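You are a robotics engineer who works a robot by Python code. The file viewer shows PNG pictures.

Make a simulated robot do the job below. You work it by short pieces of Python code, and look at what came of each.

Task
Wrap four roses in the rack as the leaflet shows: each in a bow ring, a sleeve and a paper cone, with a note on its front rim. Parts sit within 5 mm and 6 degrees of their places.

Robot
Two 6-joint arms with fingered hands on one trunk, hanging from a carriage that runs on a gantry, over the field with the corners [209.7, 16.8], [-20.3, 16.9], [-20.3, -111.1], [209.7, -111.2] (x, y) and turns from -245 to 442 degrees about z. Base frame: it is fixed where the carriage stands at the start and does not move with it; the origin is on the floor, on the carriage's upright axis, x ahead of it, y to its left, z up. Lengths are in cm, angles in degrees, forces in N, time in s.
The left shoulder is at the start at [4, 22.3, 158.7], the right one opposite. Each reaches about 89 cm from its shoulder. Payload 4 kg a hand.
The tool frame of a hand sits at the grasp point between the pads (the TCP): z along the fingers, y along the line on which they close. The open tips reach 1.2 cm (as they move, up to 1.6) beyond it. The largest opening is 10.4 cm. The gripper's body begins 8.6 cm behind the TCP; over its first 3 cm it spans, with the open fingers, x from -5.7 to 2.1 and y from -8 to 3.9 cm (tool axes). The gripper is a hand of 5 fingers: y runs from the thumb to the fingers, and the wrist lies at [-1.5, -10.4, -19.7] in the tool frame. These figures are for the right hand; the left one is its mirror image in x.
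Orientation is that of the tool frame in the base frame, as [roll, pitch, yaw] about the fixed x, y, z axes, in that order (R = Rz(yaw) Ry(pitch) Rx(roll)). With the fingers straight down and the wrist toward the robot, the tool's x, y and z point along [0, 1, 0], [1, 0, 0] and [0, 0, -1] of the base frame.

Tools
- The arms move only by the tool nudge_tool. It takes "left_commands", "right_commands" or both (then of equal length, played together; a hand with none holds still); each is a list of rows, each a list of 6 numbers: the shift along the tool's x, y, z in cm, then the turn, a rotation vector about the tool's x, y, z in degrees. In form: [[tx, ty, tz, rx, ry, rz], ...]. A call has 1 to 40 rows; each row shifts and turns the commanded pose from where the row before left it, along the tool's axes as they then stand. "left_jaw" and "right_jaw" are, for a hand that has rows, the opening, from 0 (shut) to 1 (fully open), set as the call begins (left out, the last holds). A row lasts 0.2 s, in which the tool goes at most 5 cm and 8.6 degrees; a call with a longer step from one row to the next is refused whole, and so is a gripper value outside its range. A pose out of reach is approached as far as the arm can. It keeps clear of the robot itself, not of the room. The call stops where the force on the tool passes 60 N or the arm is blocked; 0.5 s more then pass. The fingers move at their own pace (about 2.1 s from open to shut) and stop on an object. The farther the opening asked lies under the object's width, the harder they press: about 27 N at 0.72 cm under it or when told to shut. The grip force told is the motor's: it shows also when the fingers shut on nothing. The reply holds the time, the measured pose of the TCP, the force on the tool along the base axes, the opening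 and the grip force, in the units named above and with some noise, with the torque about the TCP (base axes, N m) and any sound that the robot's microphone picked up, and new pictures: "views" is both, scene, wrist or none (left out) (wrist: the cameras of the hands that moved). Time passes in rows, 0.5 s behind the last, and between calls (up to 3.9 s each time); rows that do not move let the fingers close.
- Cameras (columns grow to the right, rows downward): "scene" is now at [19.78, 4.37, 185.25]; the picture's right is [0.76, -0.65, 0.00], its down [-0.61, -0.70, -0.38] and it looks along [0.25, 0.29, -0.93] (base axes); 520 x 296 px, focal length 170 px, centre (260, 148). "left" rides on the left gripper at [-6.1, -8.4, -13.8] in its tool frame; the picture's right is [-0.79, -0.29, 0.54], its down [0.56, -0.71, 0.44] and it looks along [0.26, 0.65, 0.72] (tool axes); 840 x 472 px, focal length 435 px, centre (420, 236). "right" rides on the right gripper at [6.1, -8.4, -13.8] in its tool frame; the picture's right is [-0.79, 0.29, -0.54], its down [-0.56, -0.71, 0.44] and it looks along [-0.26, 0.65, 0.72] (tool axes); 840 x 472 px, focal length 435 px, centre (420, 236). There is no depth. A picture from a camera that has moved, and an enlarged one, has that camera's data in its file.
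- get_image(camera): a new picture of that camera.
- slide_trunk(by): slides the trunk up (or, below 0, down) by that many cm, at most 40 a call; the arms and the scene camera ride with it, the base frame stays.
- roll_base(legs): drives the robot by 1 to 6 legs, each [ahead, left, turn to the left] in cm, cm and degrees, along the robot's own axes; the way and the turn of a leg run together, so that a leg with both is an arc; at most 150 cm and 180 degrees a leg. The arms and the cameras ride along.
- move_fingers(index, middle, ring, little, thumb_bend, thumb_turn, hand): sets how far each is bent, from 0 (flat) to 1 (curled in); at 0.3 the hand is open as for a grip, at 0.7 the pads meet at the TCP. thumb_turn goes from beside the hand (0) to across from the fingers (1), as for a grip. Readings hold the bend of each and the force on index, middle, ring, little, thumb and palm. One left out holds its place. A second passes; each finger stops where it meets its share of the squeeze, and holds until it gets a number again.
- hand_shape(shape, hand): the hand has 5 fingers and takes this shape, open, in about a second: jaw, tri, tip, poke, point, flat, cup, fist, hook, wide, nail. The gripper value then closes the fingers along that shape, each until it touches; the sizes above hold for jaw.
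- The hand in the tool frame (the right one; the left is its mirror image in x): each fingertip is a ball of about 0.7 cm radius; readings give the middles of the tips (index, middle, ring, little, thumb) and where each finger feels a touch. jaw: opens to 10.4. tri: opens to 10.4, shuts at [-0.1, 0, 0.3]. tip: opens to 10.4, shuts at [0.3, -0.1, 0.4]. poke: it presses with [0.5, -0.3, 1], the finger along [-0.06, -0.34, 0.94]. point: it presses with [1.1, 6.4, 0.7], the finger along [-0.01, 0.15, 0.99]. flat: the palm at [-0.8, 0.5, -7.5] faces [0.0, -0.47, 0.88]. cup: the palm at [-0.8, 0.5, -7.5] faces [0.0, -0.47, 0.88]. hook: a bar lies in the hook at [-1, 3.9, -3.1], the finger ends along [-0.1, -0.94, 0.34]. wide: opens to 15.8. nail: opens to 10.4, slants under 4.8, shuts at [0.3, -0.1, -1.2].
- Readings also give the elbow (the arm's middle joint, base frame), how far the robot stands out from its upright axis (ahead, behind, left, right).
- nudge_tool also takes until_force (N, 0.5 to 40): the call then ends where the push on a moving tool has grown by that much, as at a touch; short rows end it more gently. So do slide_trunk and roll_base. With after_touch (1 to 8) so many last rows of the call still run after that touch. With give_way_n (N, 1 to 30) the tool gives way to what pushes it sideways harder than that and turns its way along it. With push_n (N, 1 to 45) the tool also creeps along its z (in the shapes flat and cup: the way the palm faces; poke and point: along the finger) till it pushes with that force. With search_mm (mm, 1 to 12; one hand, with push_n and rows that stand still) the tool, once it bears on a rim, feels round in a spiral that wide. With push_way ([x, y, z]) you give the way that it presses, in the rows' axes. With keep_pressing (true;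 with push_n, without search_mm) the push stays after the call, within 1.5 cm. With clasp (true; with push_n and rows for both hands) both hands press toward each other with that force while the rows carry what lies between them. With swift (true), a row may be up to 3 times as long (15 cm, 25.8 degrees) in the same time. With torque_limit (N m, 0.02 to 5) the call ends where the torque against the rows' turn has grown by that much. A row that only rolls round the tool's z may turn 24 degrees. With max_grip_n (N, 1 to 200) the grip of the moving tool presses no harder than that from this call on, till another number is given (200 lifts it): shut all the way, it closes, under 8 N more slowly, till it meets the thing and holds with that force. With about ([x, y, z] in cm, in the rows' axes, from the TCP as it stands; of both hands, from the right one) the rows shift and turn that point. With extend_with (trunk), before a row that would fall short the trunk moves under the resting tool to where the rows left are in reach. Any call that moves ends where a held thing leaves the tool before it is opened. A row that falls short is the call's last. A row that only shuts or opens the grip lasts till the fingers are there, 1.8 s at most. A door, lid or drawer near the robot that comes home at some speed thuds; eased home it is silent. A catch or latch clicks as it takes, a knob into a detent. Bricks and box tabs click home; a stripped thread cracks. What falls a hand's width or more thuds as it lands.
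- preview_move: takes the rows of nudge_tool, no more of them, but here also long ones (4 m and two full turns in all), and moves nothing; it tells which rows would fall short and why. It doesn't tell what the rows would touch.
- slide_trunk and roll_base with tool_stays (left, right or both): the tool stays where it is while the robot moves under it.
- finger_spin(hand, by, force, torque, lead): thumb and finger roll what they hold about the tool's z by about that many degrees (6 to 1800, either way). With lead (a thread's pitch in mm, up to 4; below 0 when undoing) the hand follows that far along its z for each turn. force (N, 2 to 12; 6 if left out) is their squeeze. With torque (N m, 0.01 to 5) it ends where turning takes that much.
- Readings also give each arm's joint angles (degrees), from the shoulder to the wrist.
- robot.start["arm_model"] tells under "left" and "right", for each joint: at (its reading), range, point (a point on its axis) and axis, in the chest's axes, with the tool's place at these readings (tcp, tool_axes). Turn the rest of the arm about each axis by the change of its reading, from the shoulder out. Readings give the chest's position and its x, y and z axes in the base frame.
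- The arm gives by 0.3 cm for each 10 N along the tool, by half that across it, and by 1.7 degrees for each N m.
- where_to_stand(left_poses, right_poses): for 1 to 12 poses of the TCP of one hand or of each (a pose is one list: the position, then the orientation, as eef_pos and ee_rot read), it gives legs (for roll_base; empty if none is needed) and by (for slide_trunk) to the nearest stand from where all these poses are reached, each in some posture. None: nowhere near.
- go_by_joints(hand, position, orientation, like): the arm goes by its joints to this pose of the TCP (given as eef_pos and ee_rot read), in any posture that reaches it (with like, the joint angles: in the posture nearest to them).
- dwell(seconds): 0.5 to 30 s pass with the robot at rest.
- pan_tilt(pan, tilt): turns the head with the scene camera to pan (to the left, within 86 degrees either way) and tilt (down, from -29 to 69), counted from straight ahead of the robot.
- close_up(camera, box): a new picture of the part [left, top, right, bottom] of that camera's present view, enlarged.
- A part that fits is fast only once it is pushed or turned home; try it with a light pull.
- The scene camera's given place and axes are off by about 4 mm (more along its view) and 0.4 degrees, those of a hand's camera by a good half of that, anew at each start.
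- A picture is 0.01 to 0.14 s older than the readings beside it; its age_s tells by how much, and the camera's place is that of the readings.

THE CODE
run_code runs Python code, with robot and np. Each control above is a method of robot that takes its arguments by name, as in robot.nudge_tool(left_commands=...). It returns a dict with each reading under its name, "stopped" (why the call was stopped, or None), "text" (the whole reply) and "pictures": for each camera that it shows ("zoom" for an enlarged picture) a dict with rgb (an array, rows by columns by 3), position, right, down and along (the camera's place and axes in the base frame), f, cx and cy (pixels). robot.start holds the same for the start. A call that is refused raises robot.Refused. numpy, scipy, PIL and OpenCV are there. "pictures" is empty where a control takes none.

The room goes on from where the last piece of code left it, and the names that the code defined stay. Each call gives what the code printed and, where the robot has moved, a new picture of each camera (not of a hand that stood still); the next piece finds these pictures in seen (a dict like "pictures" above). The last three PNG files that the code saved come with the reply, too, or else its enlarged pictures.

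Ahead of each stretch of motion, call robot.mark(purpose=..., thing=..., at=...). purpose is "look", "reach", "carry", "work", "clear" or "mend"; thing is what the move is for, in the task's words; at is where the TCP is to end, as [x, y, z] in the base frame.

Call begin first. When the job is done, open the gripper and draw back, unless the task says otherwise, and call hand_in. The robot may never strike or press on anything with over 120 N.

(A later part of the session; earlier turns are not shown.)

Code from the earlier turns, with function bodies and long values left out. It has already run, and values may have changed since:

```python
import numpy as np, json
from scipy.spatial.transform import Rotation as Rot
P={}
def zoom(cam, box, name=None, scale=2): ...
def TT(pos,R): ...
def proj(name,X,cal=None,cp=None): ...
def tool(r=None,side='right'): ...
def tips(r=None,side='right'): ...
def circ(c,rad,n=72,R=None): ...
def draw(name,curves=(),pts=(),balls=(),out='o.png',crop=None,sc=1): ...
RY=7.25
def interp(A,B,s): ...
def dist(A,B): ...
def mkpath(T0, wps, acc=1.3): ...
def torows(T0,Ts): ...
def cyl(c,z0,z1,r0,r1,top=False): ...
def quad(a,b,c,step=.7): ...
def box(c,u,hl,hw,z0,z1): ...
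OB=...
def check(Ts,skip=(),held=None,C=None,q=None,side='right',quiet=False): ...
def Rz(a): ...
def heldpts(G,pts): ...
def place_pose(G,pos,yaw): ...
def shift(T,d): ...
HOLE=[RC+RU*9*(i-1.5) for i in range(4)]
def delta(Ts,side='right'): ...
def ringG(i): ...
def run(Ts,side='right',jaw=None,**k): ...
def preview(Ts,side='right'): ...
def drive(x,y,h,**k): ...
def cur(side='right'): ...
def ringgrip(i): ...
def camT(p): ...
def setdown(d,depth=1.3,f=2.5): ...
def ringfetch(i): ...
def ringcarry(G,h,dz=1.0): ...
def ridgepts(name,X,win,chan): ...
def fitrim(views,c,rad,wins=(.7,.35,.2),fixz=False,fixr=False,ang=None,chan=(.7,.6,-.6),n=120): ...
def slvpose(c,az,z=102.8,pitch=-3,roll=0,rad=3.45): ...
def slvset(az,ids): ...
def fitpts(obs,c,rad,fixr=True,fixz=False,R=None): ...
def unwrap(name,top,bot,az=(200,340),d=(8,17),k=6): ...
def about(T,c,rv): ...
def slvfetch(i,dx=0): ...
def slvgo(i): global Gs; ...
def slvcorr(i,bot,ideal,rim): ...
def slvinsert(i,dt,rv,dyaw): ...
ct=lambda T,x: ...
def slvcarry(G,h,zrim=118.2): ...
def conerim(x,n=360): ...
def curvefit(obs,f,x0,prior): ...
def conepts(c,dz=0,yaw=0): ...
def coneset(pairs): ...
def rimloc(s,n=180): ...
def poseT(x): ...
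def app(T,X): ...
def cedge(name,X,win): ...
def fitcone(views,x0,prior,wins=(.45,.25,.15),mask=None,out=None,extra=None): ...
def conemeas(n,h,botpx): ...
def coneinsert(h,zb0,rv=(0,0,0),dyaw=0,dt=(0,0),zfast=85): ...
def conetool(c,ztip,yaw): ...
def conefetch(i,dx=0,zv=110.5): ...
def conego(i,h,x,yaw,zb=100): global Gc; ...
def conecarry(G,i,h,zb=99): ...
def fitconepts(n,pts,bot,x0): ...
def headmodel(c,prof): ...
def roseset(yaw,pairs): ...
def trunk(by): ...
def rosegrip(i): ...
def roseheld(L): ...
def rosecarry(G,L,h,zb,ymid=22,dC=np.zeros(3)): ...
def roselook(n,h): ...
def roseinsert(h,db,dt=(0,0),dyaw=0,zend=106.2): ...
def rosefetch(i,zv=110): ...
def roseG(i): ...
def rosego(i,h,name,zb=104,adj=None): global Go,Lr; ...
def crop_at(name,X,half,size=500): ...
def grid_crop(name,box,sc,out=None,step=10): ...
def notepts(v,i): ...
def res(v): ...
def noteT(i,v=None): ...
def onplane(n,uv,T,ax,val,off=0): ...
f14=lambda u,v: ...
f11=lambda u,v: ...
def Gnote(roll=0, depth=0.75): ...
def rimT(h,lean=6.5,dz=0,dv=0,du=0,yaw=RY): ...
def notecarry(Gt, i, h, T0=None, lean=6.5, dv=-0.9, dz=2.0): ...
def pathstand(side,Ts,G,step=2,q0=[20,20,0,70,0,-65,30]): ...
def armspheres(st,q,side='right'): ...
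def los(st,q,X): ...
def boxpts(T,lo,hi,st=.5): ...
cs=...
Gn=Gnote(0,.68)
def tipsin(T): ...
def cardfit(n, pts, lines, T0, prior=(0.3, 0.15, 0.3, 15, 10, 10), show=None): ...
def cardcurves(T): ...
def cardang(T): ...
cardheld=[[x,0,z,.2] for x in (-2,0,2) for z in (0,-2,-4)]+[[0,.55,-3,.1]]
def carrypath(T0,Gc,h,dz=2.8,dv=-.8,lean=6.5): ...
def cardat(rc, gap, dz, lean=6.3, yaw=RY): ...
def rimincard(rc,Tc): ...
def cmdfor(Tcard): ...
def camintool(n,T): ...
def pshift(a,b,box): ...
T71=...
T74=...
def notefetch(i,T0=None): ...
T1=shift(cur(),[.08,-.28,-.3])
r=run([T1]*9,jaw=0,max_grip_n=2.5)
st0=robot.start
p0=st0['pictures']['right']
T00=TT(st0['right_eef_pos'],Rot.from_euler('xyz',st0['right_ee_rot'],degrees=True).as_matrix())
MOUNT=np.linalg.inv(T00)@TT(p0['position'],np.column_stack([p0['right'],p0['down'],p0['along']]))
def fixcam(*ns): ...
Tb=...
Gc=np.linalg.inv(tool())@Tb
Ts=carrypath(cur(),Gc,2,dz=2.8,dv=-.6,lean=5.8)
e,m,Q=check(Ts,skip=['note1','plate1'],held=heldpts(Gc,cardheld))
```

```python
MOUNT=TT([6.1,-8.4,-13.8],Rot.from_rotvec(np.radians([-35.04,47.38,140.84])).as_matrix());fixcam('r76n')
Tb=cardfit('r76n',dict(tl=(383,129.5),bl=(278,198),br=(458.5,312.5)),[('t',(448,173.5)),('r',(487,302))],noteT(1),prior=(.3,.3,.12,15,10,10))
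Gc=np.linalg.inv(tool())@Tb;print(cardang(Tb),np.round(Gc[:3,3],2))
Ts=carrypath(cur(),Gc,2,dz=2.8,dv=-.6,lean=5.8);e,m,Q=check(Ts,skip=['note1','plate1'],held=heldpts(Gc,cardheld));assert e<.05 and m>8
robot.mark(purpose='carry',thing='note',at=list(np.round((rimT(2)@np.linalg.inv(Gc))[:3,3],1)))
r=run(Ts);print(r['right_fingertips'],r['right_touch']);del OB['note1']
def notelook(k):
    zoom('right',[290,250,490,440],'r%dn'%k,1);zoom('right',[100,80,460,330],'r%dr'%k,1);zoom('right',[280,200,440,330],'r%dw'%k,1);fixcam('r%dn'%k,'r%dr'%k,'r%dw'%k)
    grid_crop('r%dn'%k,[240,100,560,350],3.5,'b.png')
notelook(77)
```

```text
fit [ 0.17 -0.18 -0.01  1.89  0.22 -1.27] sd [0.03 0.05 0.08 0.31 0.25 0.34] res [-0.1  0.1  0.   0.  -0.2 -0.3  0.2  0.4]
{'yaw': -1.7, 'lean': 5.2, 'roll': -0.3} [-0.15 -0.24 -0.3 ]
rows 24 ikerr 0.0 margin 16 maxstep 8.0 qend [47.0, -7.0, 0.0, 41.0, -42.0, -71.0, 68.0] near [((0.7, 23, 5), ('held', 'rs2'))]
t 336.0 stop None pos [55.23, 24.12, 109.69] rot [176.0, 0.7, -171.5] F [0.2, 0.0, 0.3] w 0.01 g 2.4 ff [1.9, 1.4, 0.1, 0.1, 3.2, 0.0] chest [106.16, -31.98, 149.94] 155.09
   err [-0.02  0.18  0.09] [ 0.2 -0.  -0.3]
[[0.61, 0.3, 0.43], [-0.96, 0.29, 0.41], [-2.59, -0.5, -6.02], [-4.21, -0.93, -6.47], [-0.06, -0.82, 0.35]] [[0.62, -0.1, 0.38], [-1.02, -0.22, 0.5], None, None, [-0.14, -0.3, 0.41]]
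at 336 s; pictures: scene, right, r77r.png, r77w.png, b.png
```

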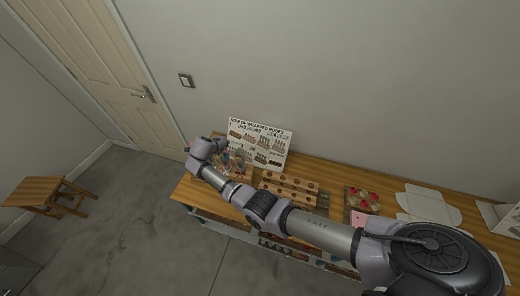

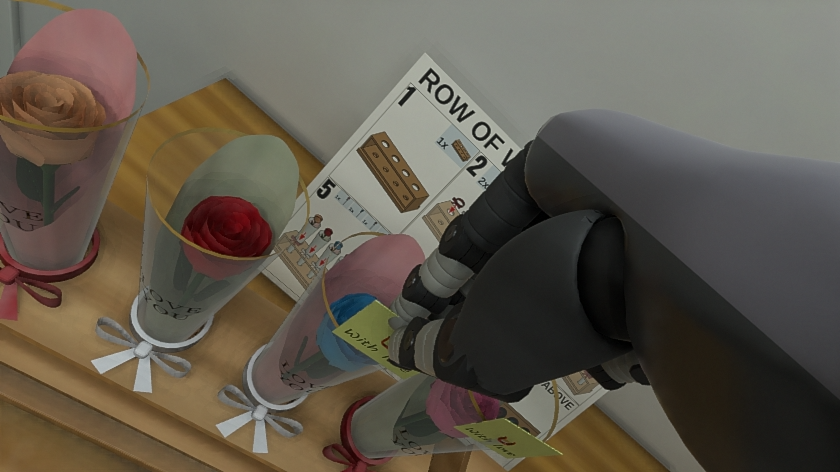

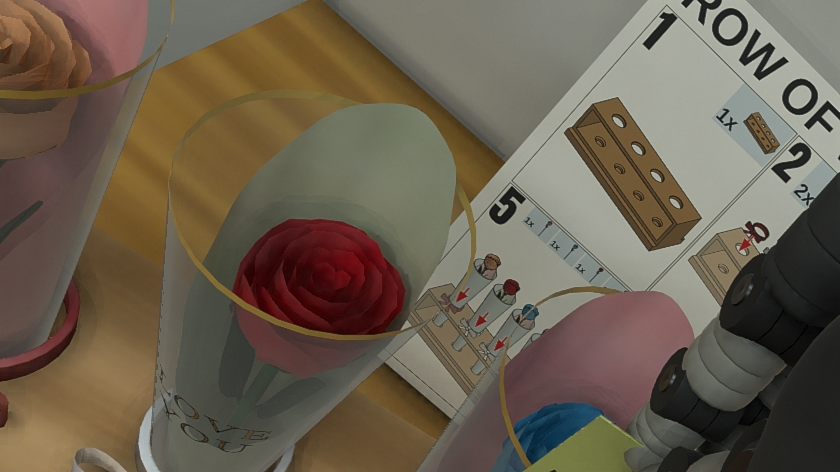

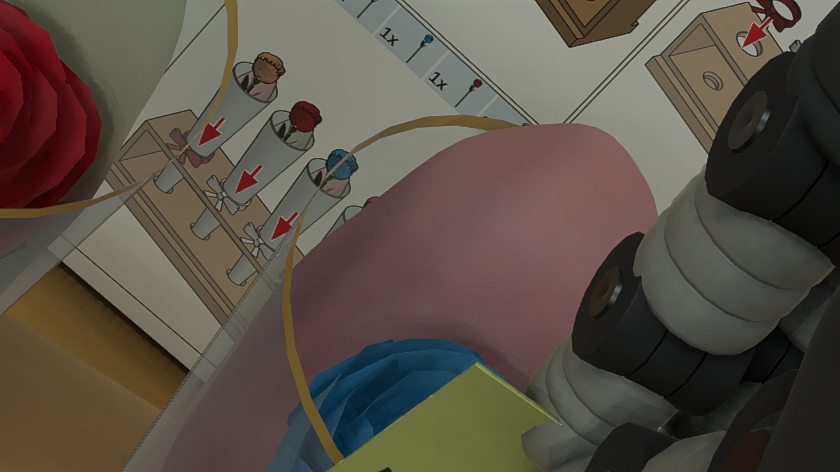

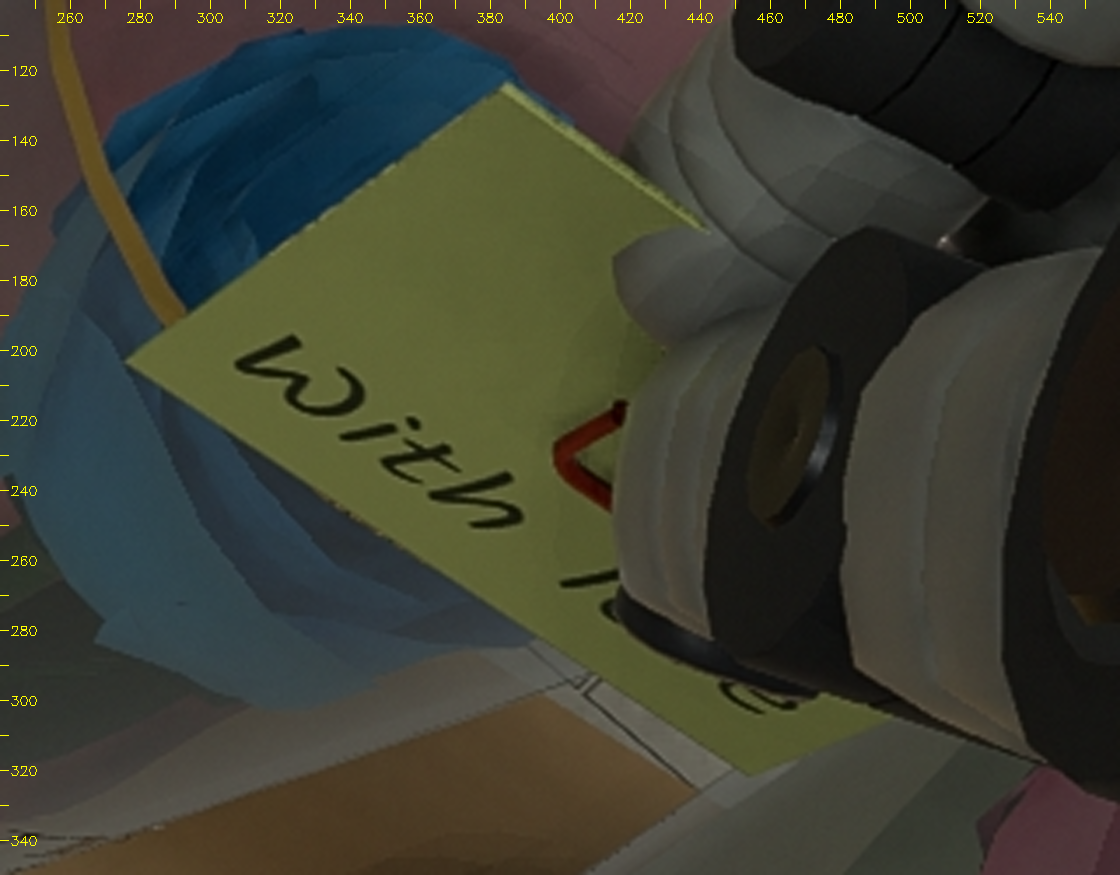

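```python
def rimfit(k,h):
    x=fitrim(['r%dr'%k,'r%dw'%k],[*HOLE[h],105.2],3.59,wins=(.45,.25,.15),fixr=True,ang=(118,232),chan=(.5,.5,-1))
    y=fitrim(['r%dr'%k,'r%dw'%k],[*HOLE[h],105.2],3.59,wins=(.45,.25,.15),fixr=True,fixz=True,ang=(118,232),chan=(.5,.5,-1))
    print('rim',np.round(x[:3]-[*HOLE[h],0],2),np.round(y[:3]-[*HOLE[h],0],2));return (x[:3]+y[:3])/2
Tc_=cardfit('r77n',dict(tl=(383.5,125.5),bl=(275.5,203.5),br=(454.5,321.5)),[('t',(438,165)),('r',(494,304.5))],tool()@Gc,prior=(.1,.08,.1,10,10,10))
Gc=np.linalg.inv(tool())@Tc_;rc=rimfit(77,2);print(cardang(Tc_),rimincard(rc,Tc_),np.round(Gc[:3,3],2))
draw('r77n',curves=cardcurves(Tc_)+[circ(rc,3.59)],out='a.png',crop=[240,100,560,350],sc=3)
zoom('right',[430,385,590,472],'r77f',1)
```

```text
fit [-0.    0.02 -0.05 -2.46 -0.23 -1.21] sd [0.02 0.03 0.07 0.31 0.25 0.35] res [-0.3  0.5 -0.3 -0.2  0.  -0.3  0.7  0.7]
['r77r', 'r77w'] [ 54.81  27.97 105.46   3.59] [98, 110] 0.16
['r77r', 'r77w'] [ 54.82  28.18 105.2    3.59] [98, 110] 0.11
rim [ -0.05  -0.19 105.46] [ -0.05   0.02 105.2 ]
{'yaw': 5.7, 'lean': 3.5, 'roll': 0.2} [-0.09  0.31 -4.47] [-0.15 -0.2  -0.25]
at 336 s; pictures: a.png, r77f.png
```

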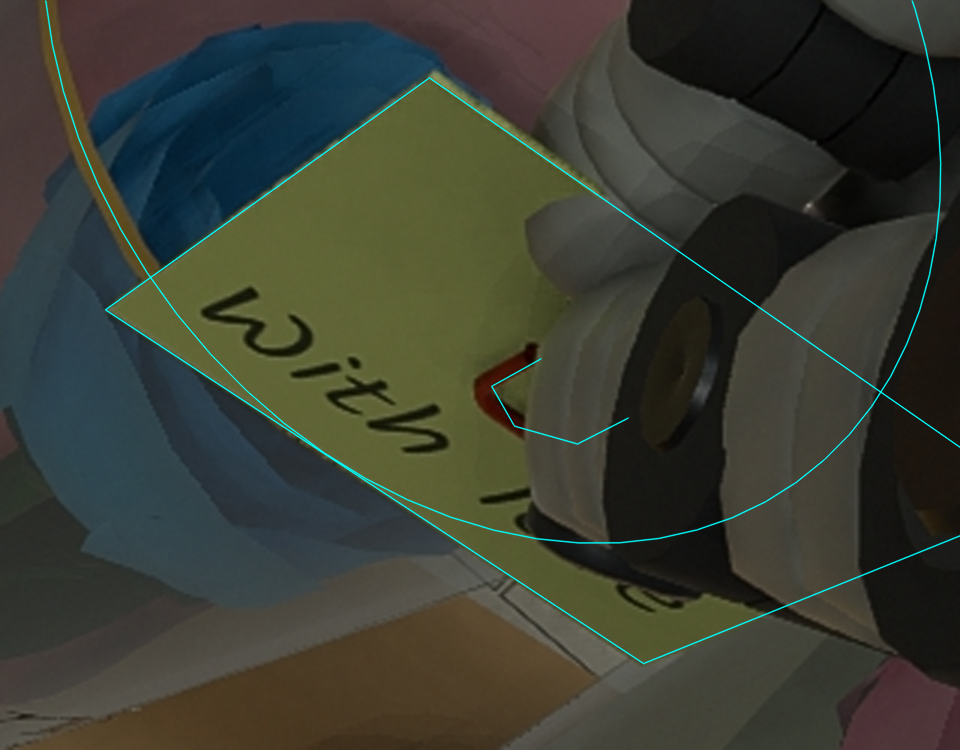

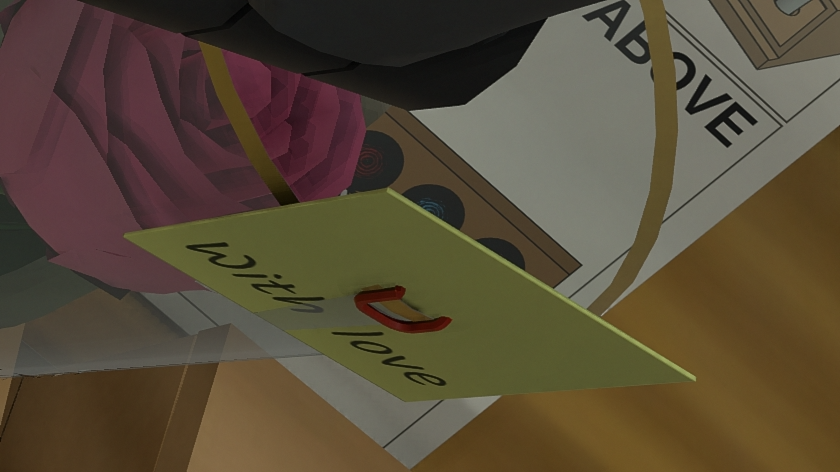

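```python
rc=np.array([54.815,28.13,105.26])
def slideon(rc,yaw=RY,dzend=.3):
    Ts=mkpath(cur(),[(cmdfor(cardat(rc,.33,2.3,5.8,yaw)),.35,.15),(cmdfor(cardat(rc,.08,1.7,5.8,yaw)),.3,.15),(cmdfor(cardat(rc,.04,dzend,5.8,yaw)),.35,0)],acc=.5);print(len(Ts))
    r=run(Ts,until_force=1.5);print(r['right_fingertips']);print('pred',rimincard(rc,tool()@Gc),cardang(tool()@Gc))
slideon(rc);notelook(78)
```

```text
11
t 338.5 stop None pos [55.14, 24.32, 107.13] rot [174.1, 0.5, -169.7] F [0.3, 0.1, 1.0] w 0.01 g 2.9 ff [1.8, 1.5, 0.0, 0.1, 3.3, 0.0] chest [106.17, -31.99, 149.94] 155.09
   err [ 0. -0.  0.] [-0.2 -0.   0. ]
[[0.61, 0.3, 0.43], [-0.96, 0.29, 0.41], [-2.59, -0.5, -6.02], [-4.21, -0.93, -6.47], [-0.06, -0.82, 0.35]]
pred [ 0.01  0.25 -1.98] {'yaw': 7.6, 'lean': 5.4, 'roll': -0.1}
at 339 s; pictures: scene, right, r78r.png, r78w.png, b.png
```

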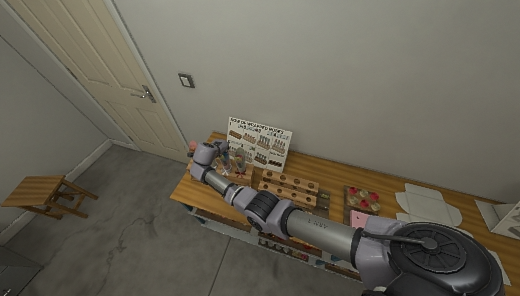

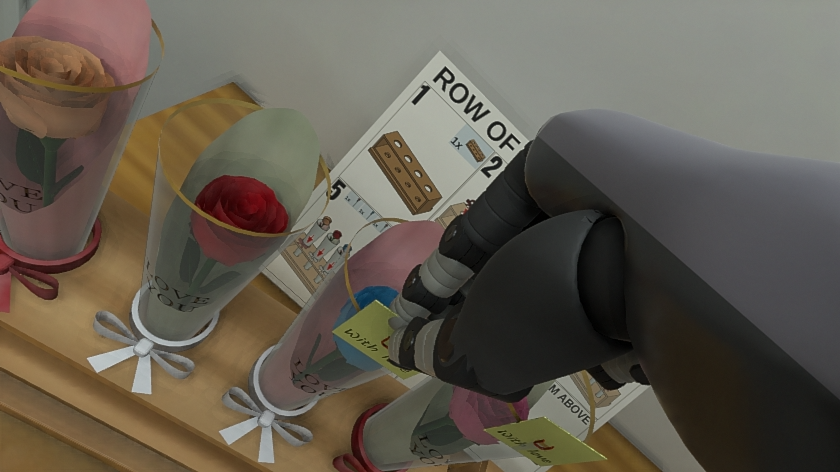

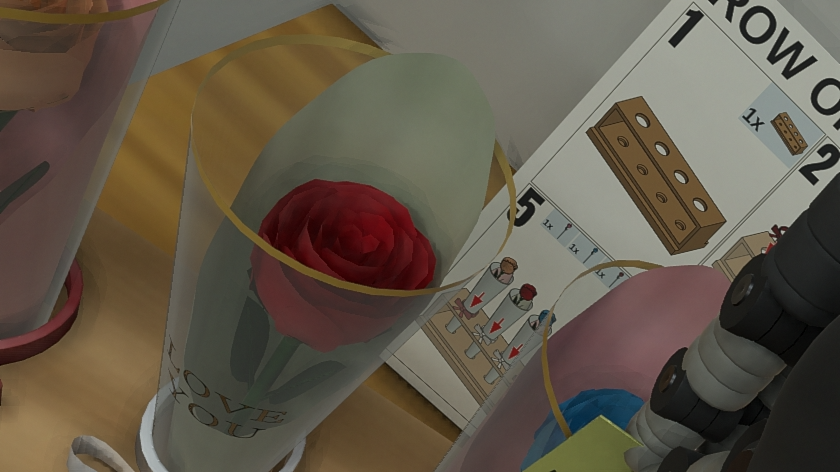

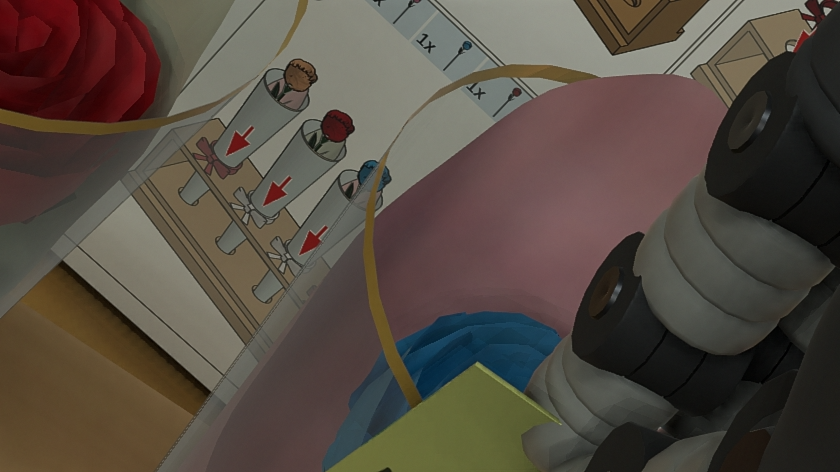

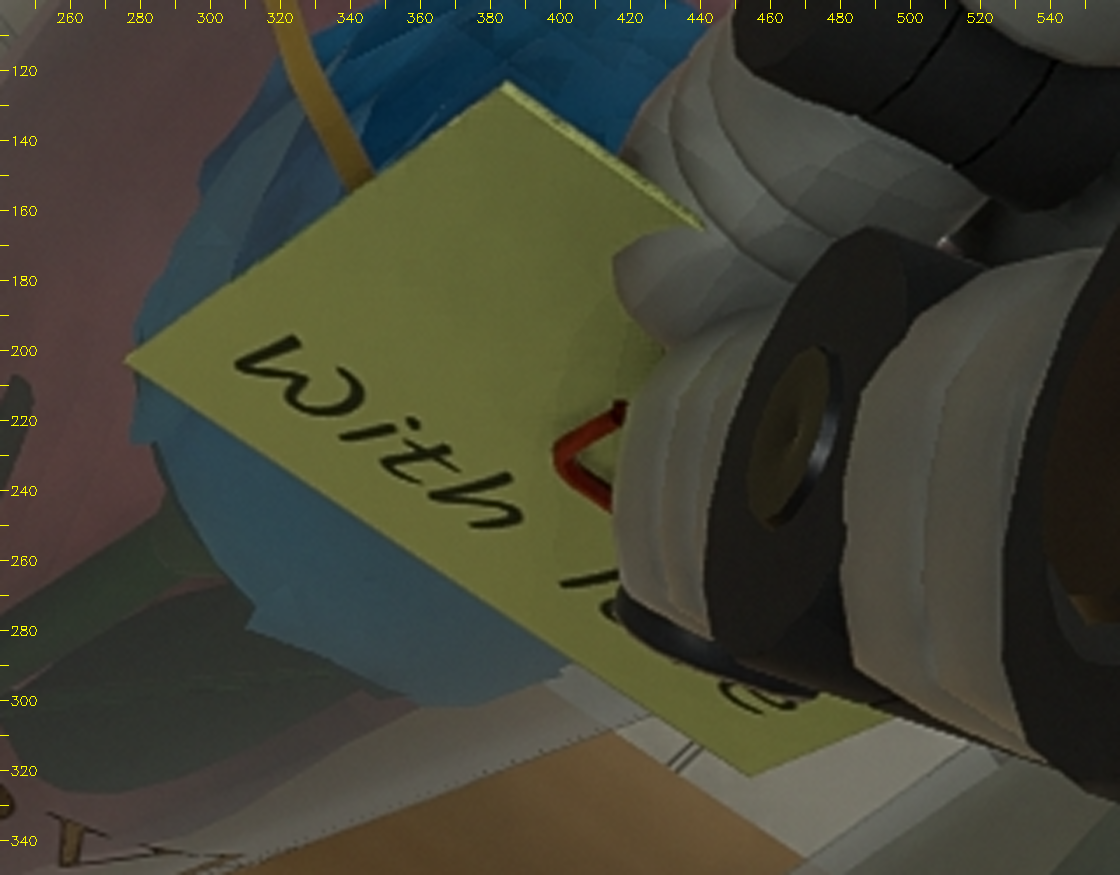

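```python
rc2=rimfit(78,2);Tc_=tool()@Gc;print(rimincard(rc2,Tc_),cardang(Tc_))
for k in (77,78): print(np.round(fitrim(['r%dr'%k],[*HOLE[1],105.2],3.59,wins=(.4,.25,.15),fixr=True,ang=(120,370),chan=(.5,.5,-1))[:3]-[*HOLE[1],0],2))
```

```text
['r78r', 'r78w'] [ 54.85  27.67 105.48   3.59] [88, 103] 0.22
['r78r', 'r78w'] [ 54.85  27.94 105.2    3.59] [87, 104] 0.14
rim [ -0.02  -0.49 105.48] [ -0.02  -0.22 105.2 ]
[-0.   -0.07 -1.87] {'yaw': 7.6, 'lean': 5.4, 'roll': -0.1}
['r77r'] [ 46.02  26.87 105.55   3.59] [89] 0.29
[  0.09  -0.15 105.55]
['r78r'] [ 46.02  26.69 105.56   3.59] [81] 0.48
[  0.08  -0.33 105.56]
at 339 s; pictures: none, as the robot has not moved
```

```python
d=(tool()@Gc)[:3,:3]@np.array([0,.03,-.3])
robot.mark(purpose='work',thing='note',at=list(np.round(cur()[:3,3]+d,1)))
r=run([shift(cur(),d*k/3) for k in (1,2,3)],until_force=1.0);print(r['right_fingertips']);notelook(79)
```

```text
t 339.5 stop None pos [55.06, 24.47, 106.87] rot [174.1, 0.4, -169.7] F [-0.1, -0.2, 0.0] w 0.01 g 2.3 ff [2.0, 1.5, 0.0, 0.1, 3.3, 0.0] chest [106.17, -31.99, 149.94] 155.09
   err [-0.07  0.09  0.04] [-0.3  0.1  0. ]
[[0.61, 0.3, 0.43], [-0.96, 0.29, 0.41], [-2.59, -0.5, -6.02], [-4.21, -0.93, -6.47], [-0.06, -0.82, 0.35]]
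at 339 s; pictures: scene, right, r79r.png, r79w.png, b.png
```

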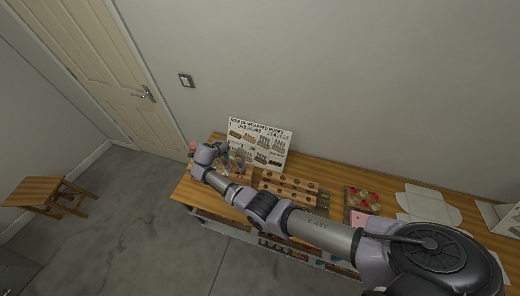

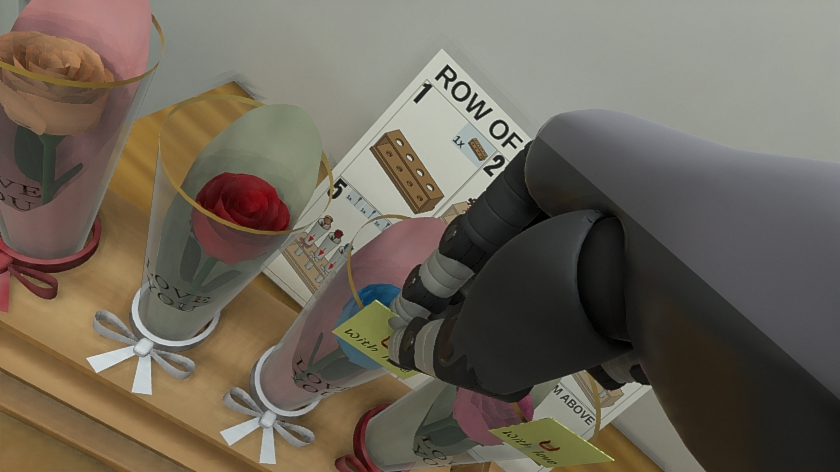

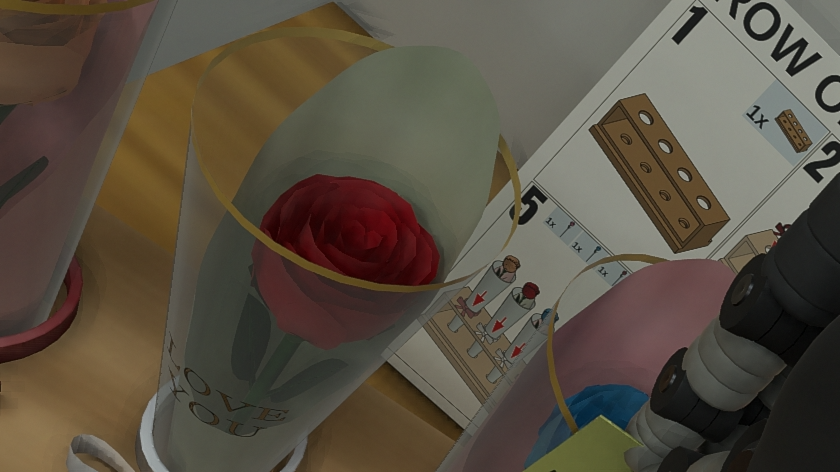

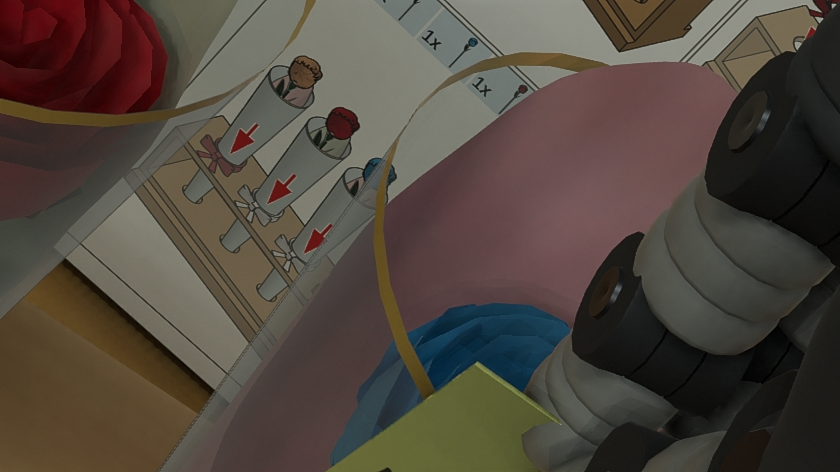

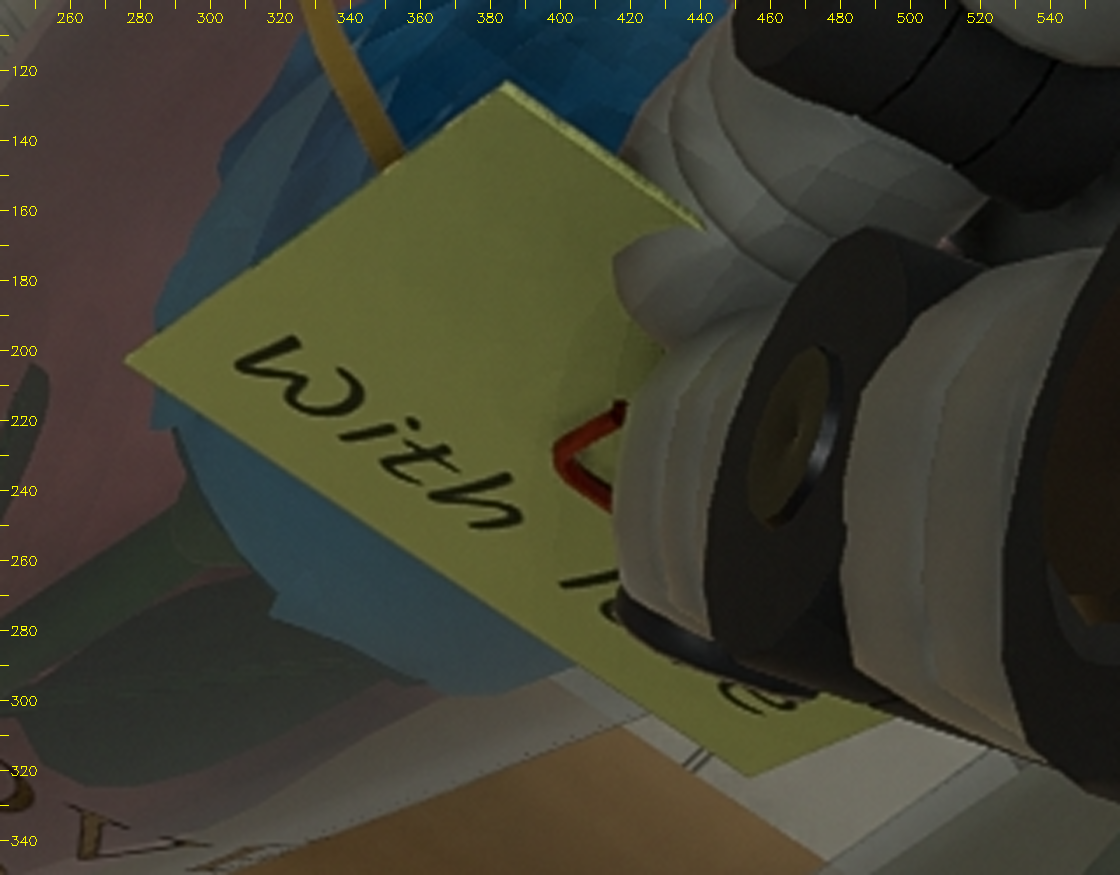

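```python
Tc_=tool()@Gc
for z in (105.0,105.1,105.2,105.3,105.45):
    x=fitrim(['r79r','r79w'],[*HOLE[2],z],3.59,wins=(.45,.25,.15),fixr=True,fixz=True,ang=(118,228),chan=(.5,.5,-1));print('   ',rimincard(x,Tc_))
print('first note, seated')
for n,T in (('r71r',T71),('r74r',T74),('r67r',None)):
  if T is None: continue
  for z in (105.0,105.1,105.2,105.3):
    x=fitrim([n],[*HOLE[3],z],3.59,wins=(.45,.25,.15),fixr=True,fixz=True,ang=(118,228),chan=(.5,.5,-1));print('   ',rimincard(x,T))
zoom('scene',[200,135,250,185],'s79a',2)
```

```text
['r79r', 'r79w'] [ 54.75  28.32 105.     3.59] [89, 104] 0.16
    [ 0.03  0.29 -1.98]
['r79r', 'r79w'] [ 54.75  28.22 105.1    3.59] [88, 103] 0.11
    [ 0.02  0.2  -1.87]
['r79r', 'r79w'] [ 54.75  28.12 105.2    3.59] [88, 102] 0.12
    [ 0.    0.11 -1.76]
['r79r', 'r79w'] [ 54.75  28.03 105.3    3.59] [89, 102] 0.13
    [-0.01  0.03 -1.66]
['r79r', 'r79w'] [ 54.75  27.88 105.45   3.59] [89, 103] 0.18
    [-0.03 -0.11 -1.49]
first note, seated
['r71r'] [ 63.79  29.68 105.     3.59] [90] 0.08
    [-0.09  0.17 -1.94]
['r71r'] [ 63.78  29.57 105.1    3.59] [90] 0.09
    [-0.11  0.07 -1.83]
['r71r'] [ 63.78  29.46 105.2    3.59] [90] 0.11
    [-0.12 -0.03 -1.72]
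['r71r'] [ 63.78  29.35 105.3    3.59] [89] 0.13
    [-0.13 -0.12 -1.61]
['r74r'] [ 63.69  29.46 105.     3.59] [102] 0.1
    [-0.06  0.07 -1.88]
['r74r'] [ 63.68  29.36 105.1    3.59] [102] 0.1
    [-0.09 -0.02 -1.77]
['r74r'] [ 63.67  29.26 105.2    3.59] [102] 0.01
    [-0.12 -0.11 -1.66]
['r74r'] [ 63.66  29.15 105.3    3.59] [99] 0.08
    [-0.14 -0.2  -1.55]
at 339 s; pictures: s79a.png
```

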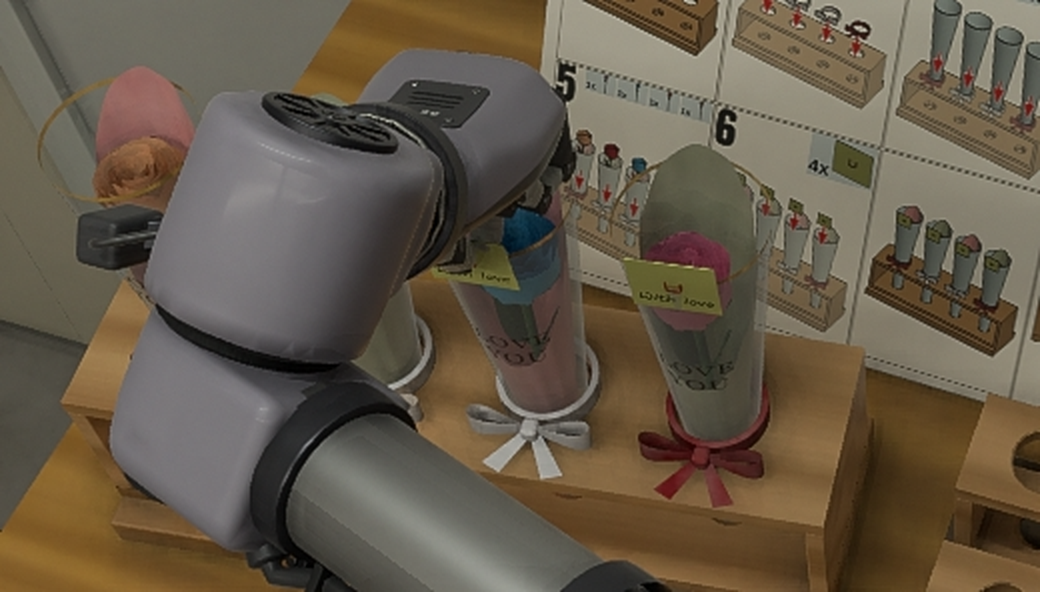

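```python
d=(tool()@Gc)[:3,:3]@np.array([0,.14,-.07])
r=run([shift(cur(),d*k/2) for k in (1,2)],until_force=1.0);print(r['right_fingertips']);notelook(80)
Tc_=tool()@Gc
for z in (105.1,105.2):
    x=fitrim(['r80r','r80w'],[*HOLE[2],z],3.59,wins=(.45,.25,.15),fixr=True,fixz=True,ang=(118,228),chan=(.5,.5,-1));print('   ',rimincard(x,Tc_))
zoom('scene',[200,135,250,185],'s80a',2)
for k,b in dict(text=[480,330,555,370],leaf=[880,200,1020,350]).items(): print(k,pshift('s79a','s80a',b))
grid_crop('r80n',[240,100,560,350],3.5,'b.png');
```

```text
t 340.3 stop None pos [55.29, 24.54, 106.83] rot [174.0, 0.4, -169.7] F [0.2, -0.5, 1.2] w 0.01 g 2.6 ff [2.0, 1.5, 0.0, 0.0, 3.3, 0.0] chest [106.17, -31.99, 149.94] 155.09
   err [0.18 0.01 0.06] [-0.2  0.1  0. ]
[[0.61, 0.3, 0.43], [-0.96, 0.29, 0.41], [-2.59, -0.5, -6.02], [-4.21, -0.93, -6.47], [-0.06, -0.82, 0.35]]
['r80r', 'r80w'] [ 54.93  28.23 105.1    3.59] [89, 103] 0.14
    [-0.04  0.14 -1.83]
['r80r', 'r80w'] [ 54.93  28.13 105.2    3.59] [89, 103] 0.13
    [-0.05  0.05 -1.72]
text (array([ 0.49, -0.61], dtype=float32), 0.972)
leaf (array([0.12, 0.14], dtype=float32), 0.998)
at 341 s; pictures: scene, r80w.png, s80a.png, b.png
```

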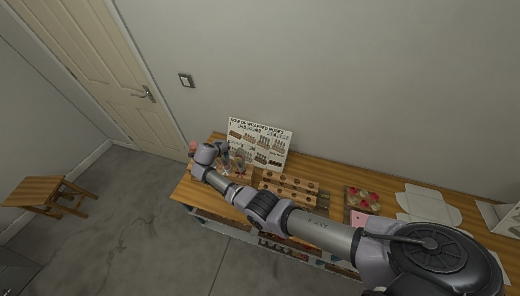

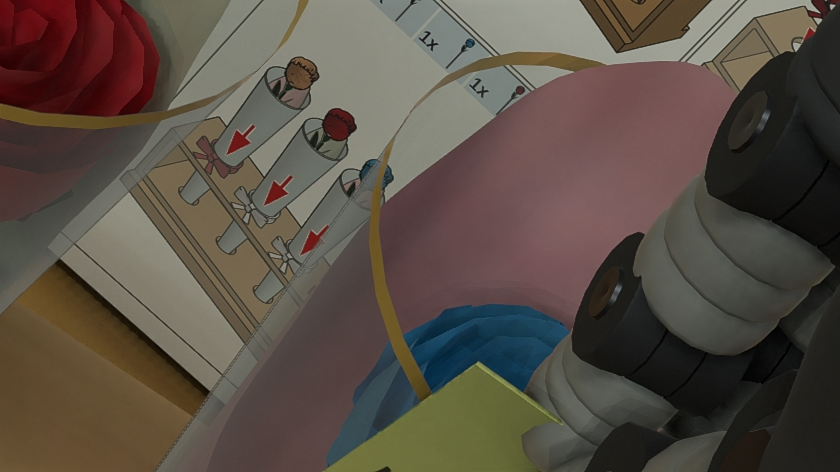

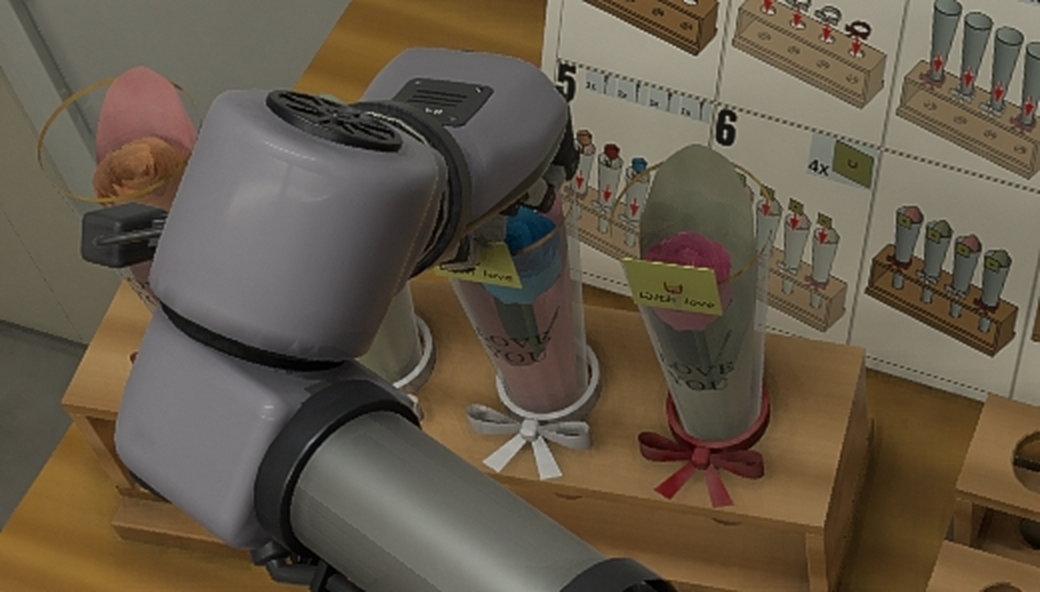

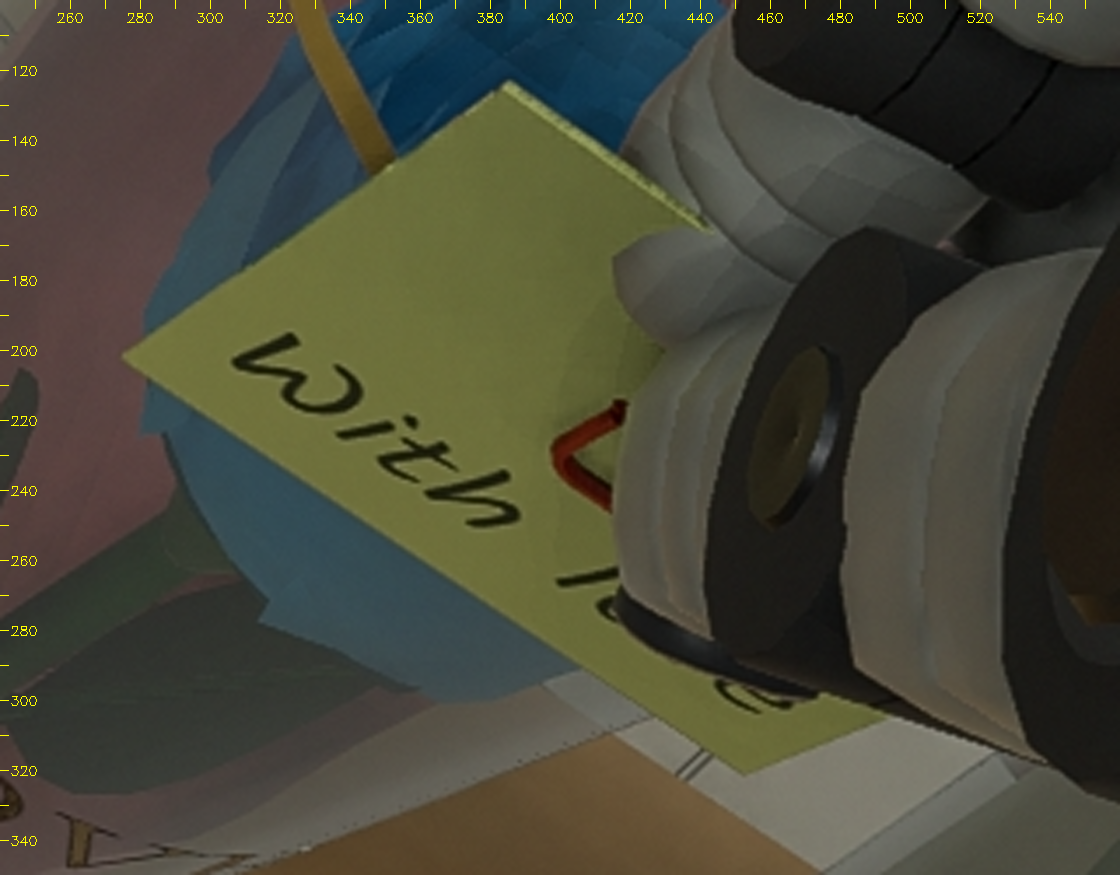

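```python
robot.mark(purpose='clear',thing='note',at=list(np.round(cur()[:3,3],1)))
r=run([cur()]*3,jaw=0.2);notelook(81)
```

```text
t 342.3 stop None pos [55.29, 24.53, 106.82] rot [174.1, 0.4, -169.7] F [0.0, 0.2, 0.6] w 2.19 g 0.0 ff [0.0, 0.1, 0.1, 0.0, 0.1, 0.0] chest [106.17, -31.99, 149.94] 155.09
   err [0.18 0.   0.05] [-0.3  0.1  0. ]
at 342 s; pictures: scene, right, r81r.png, r81w.png, b.png
```

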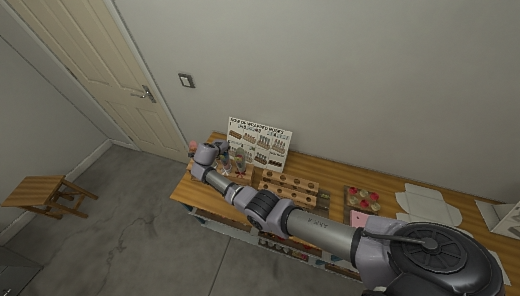

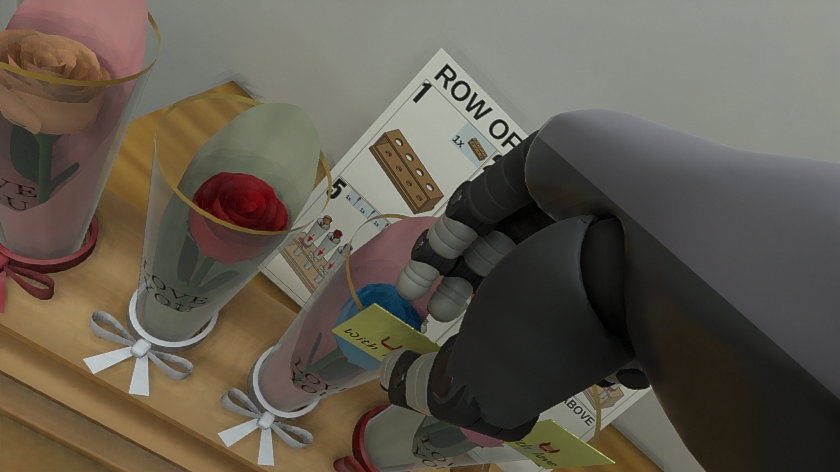

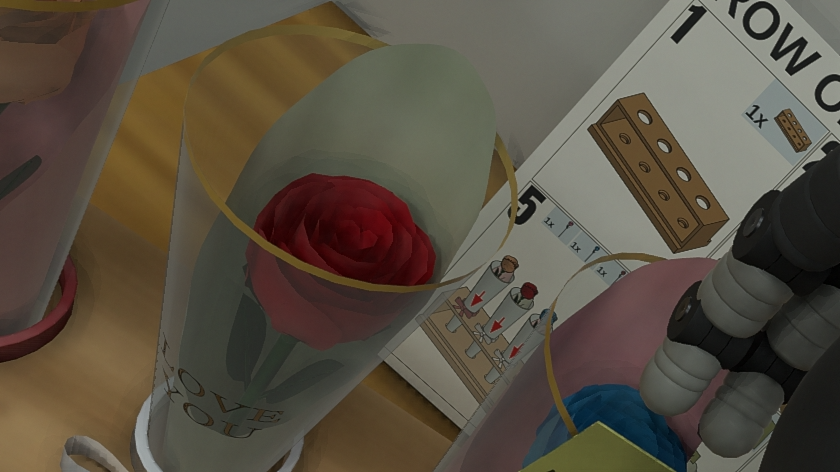

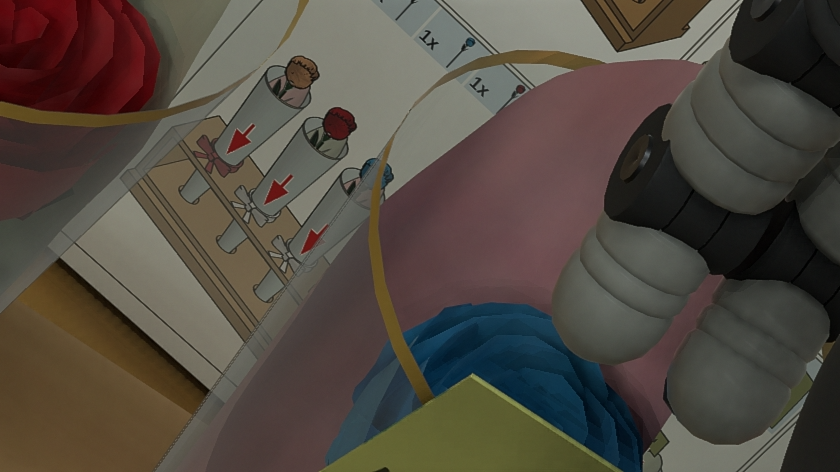

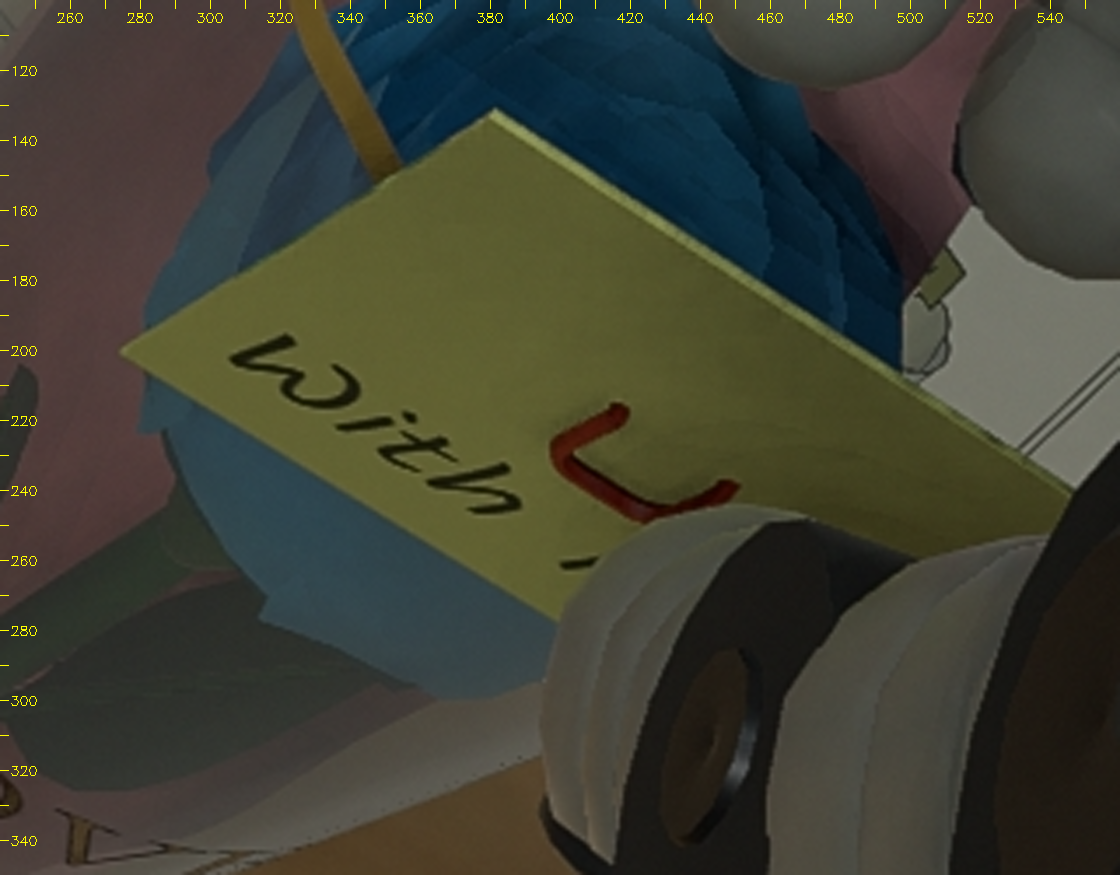

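```python
T81=cardfit('r81n',dict(tl=(380.5,133),bl=(274,201)),[('t',(545,244)),('b',(398,277))],tool()@Gc,prior=(.2,.2,.06,10,10,10))
for z in (105.1,105.2):
    x=fitrim(['r81r','r81w'],[*HOLE[2],z],3.59,wins=(.45,.25,.15),fixr=True,fixz=True,ang=(118,228),chan=(.5,.5,-1));print('   ',rimincard(x,T81))
print(cardang(T81))
zoom('scene',[200,135,250,185],'s81a',2);draw('s81a',curves=cardcurves(T81)[:1],out='a.png',crop=[400,200,760,340],sc=3)
```

```text
fit [-0.   -0.06 -0.    2.49  0.67  1.6 ] sd [0.02 0.04 0.06 0.28 0.33 0.38] res [-0.3  0.5  0.3 -0.7  0.6 -0.8]
['r81r', 'r81w'] [ 54.91  28.21 105.1    3.59] [89, 105] 0.15
    [-0.04  0.15 -1.82]
['r81r', 'r81w'] [ 54.92  28.11 105.2    3.59] [90, 104] 0.12
    [-0.05  0.06 -1.71]
{'yaw': 9.2, 'lean': 7.9, 'roll': -0.7}
at 342 s; pictures: s81a.png, a.png
```

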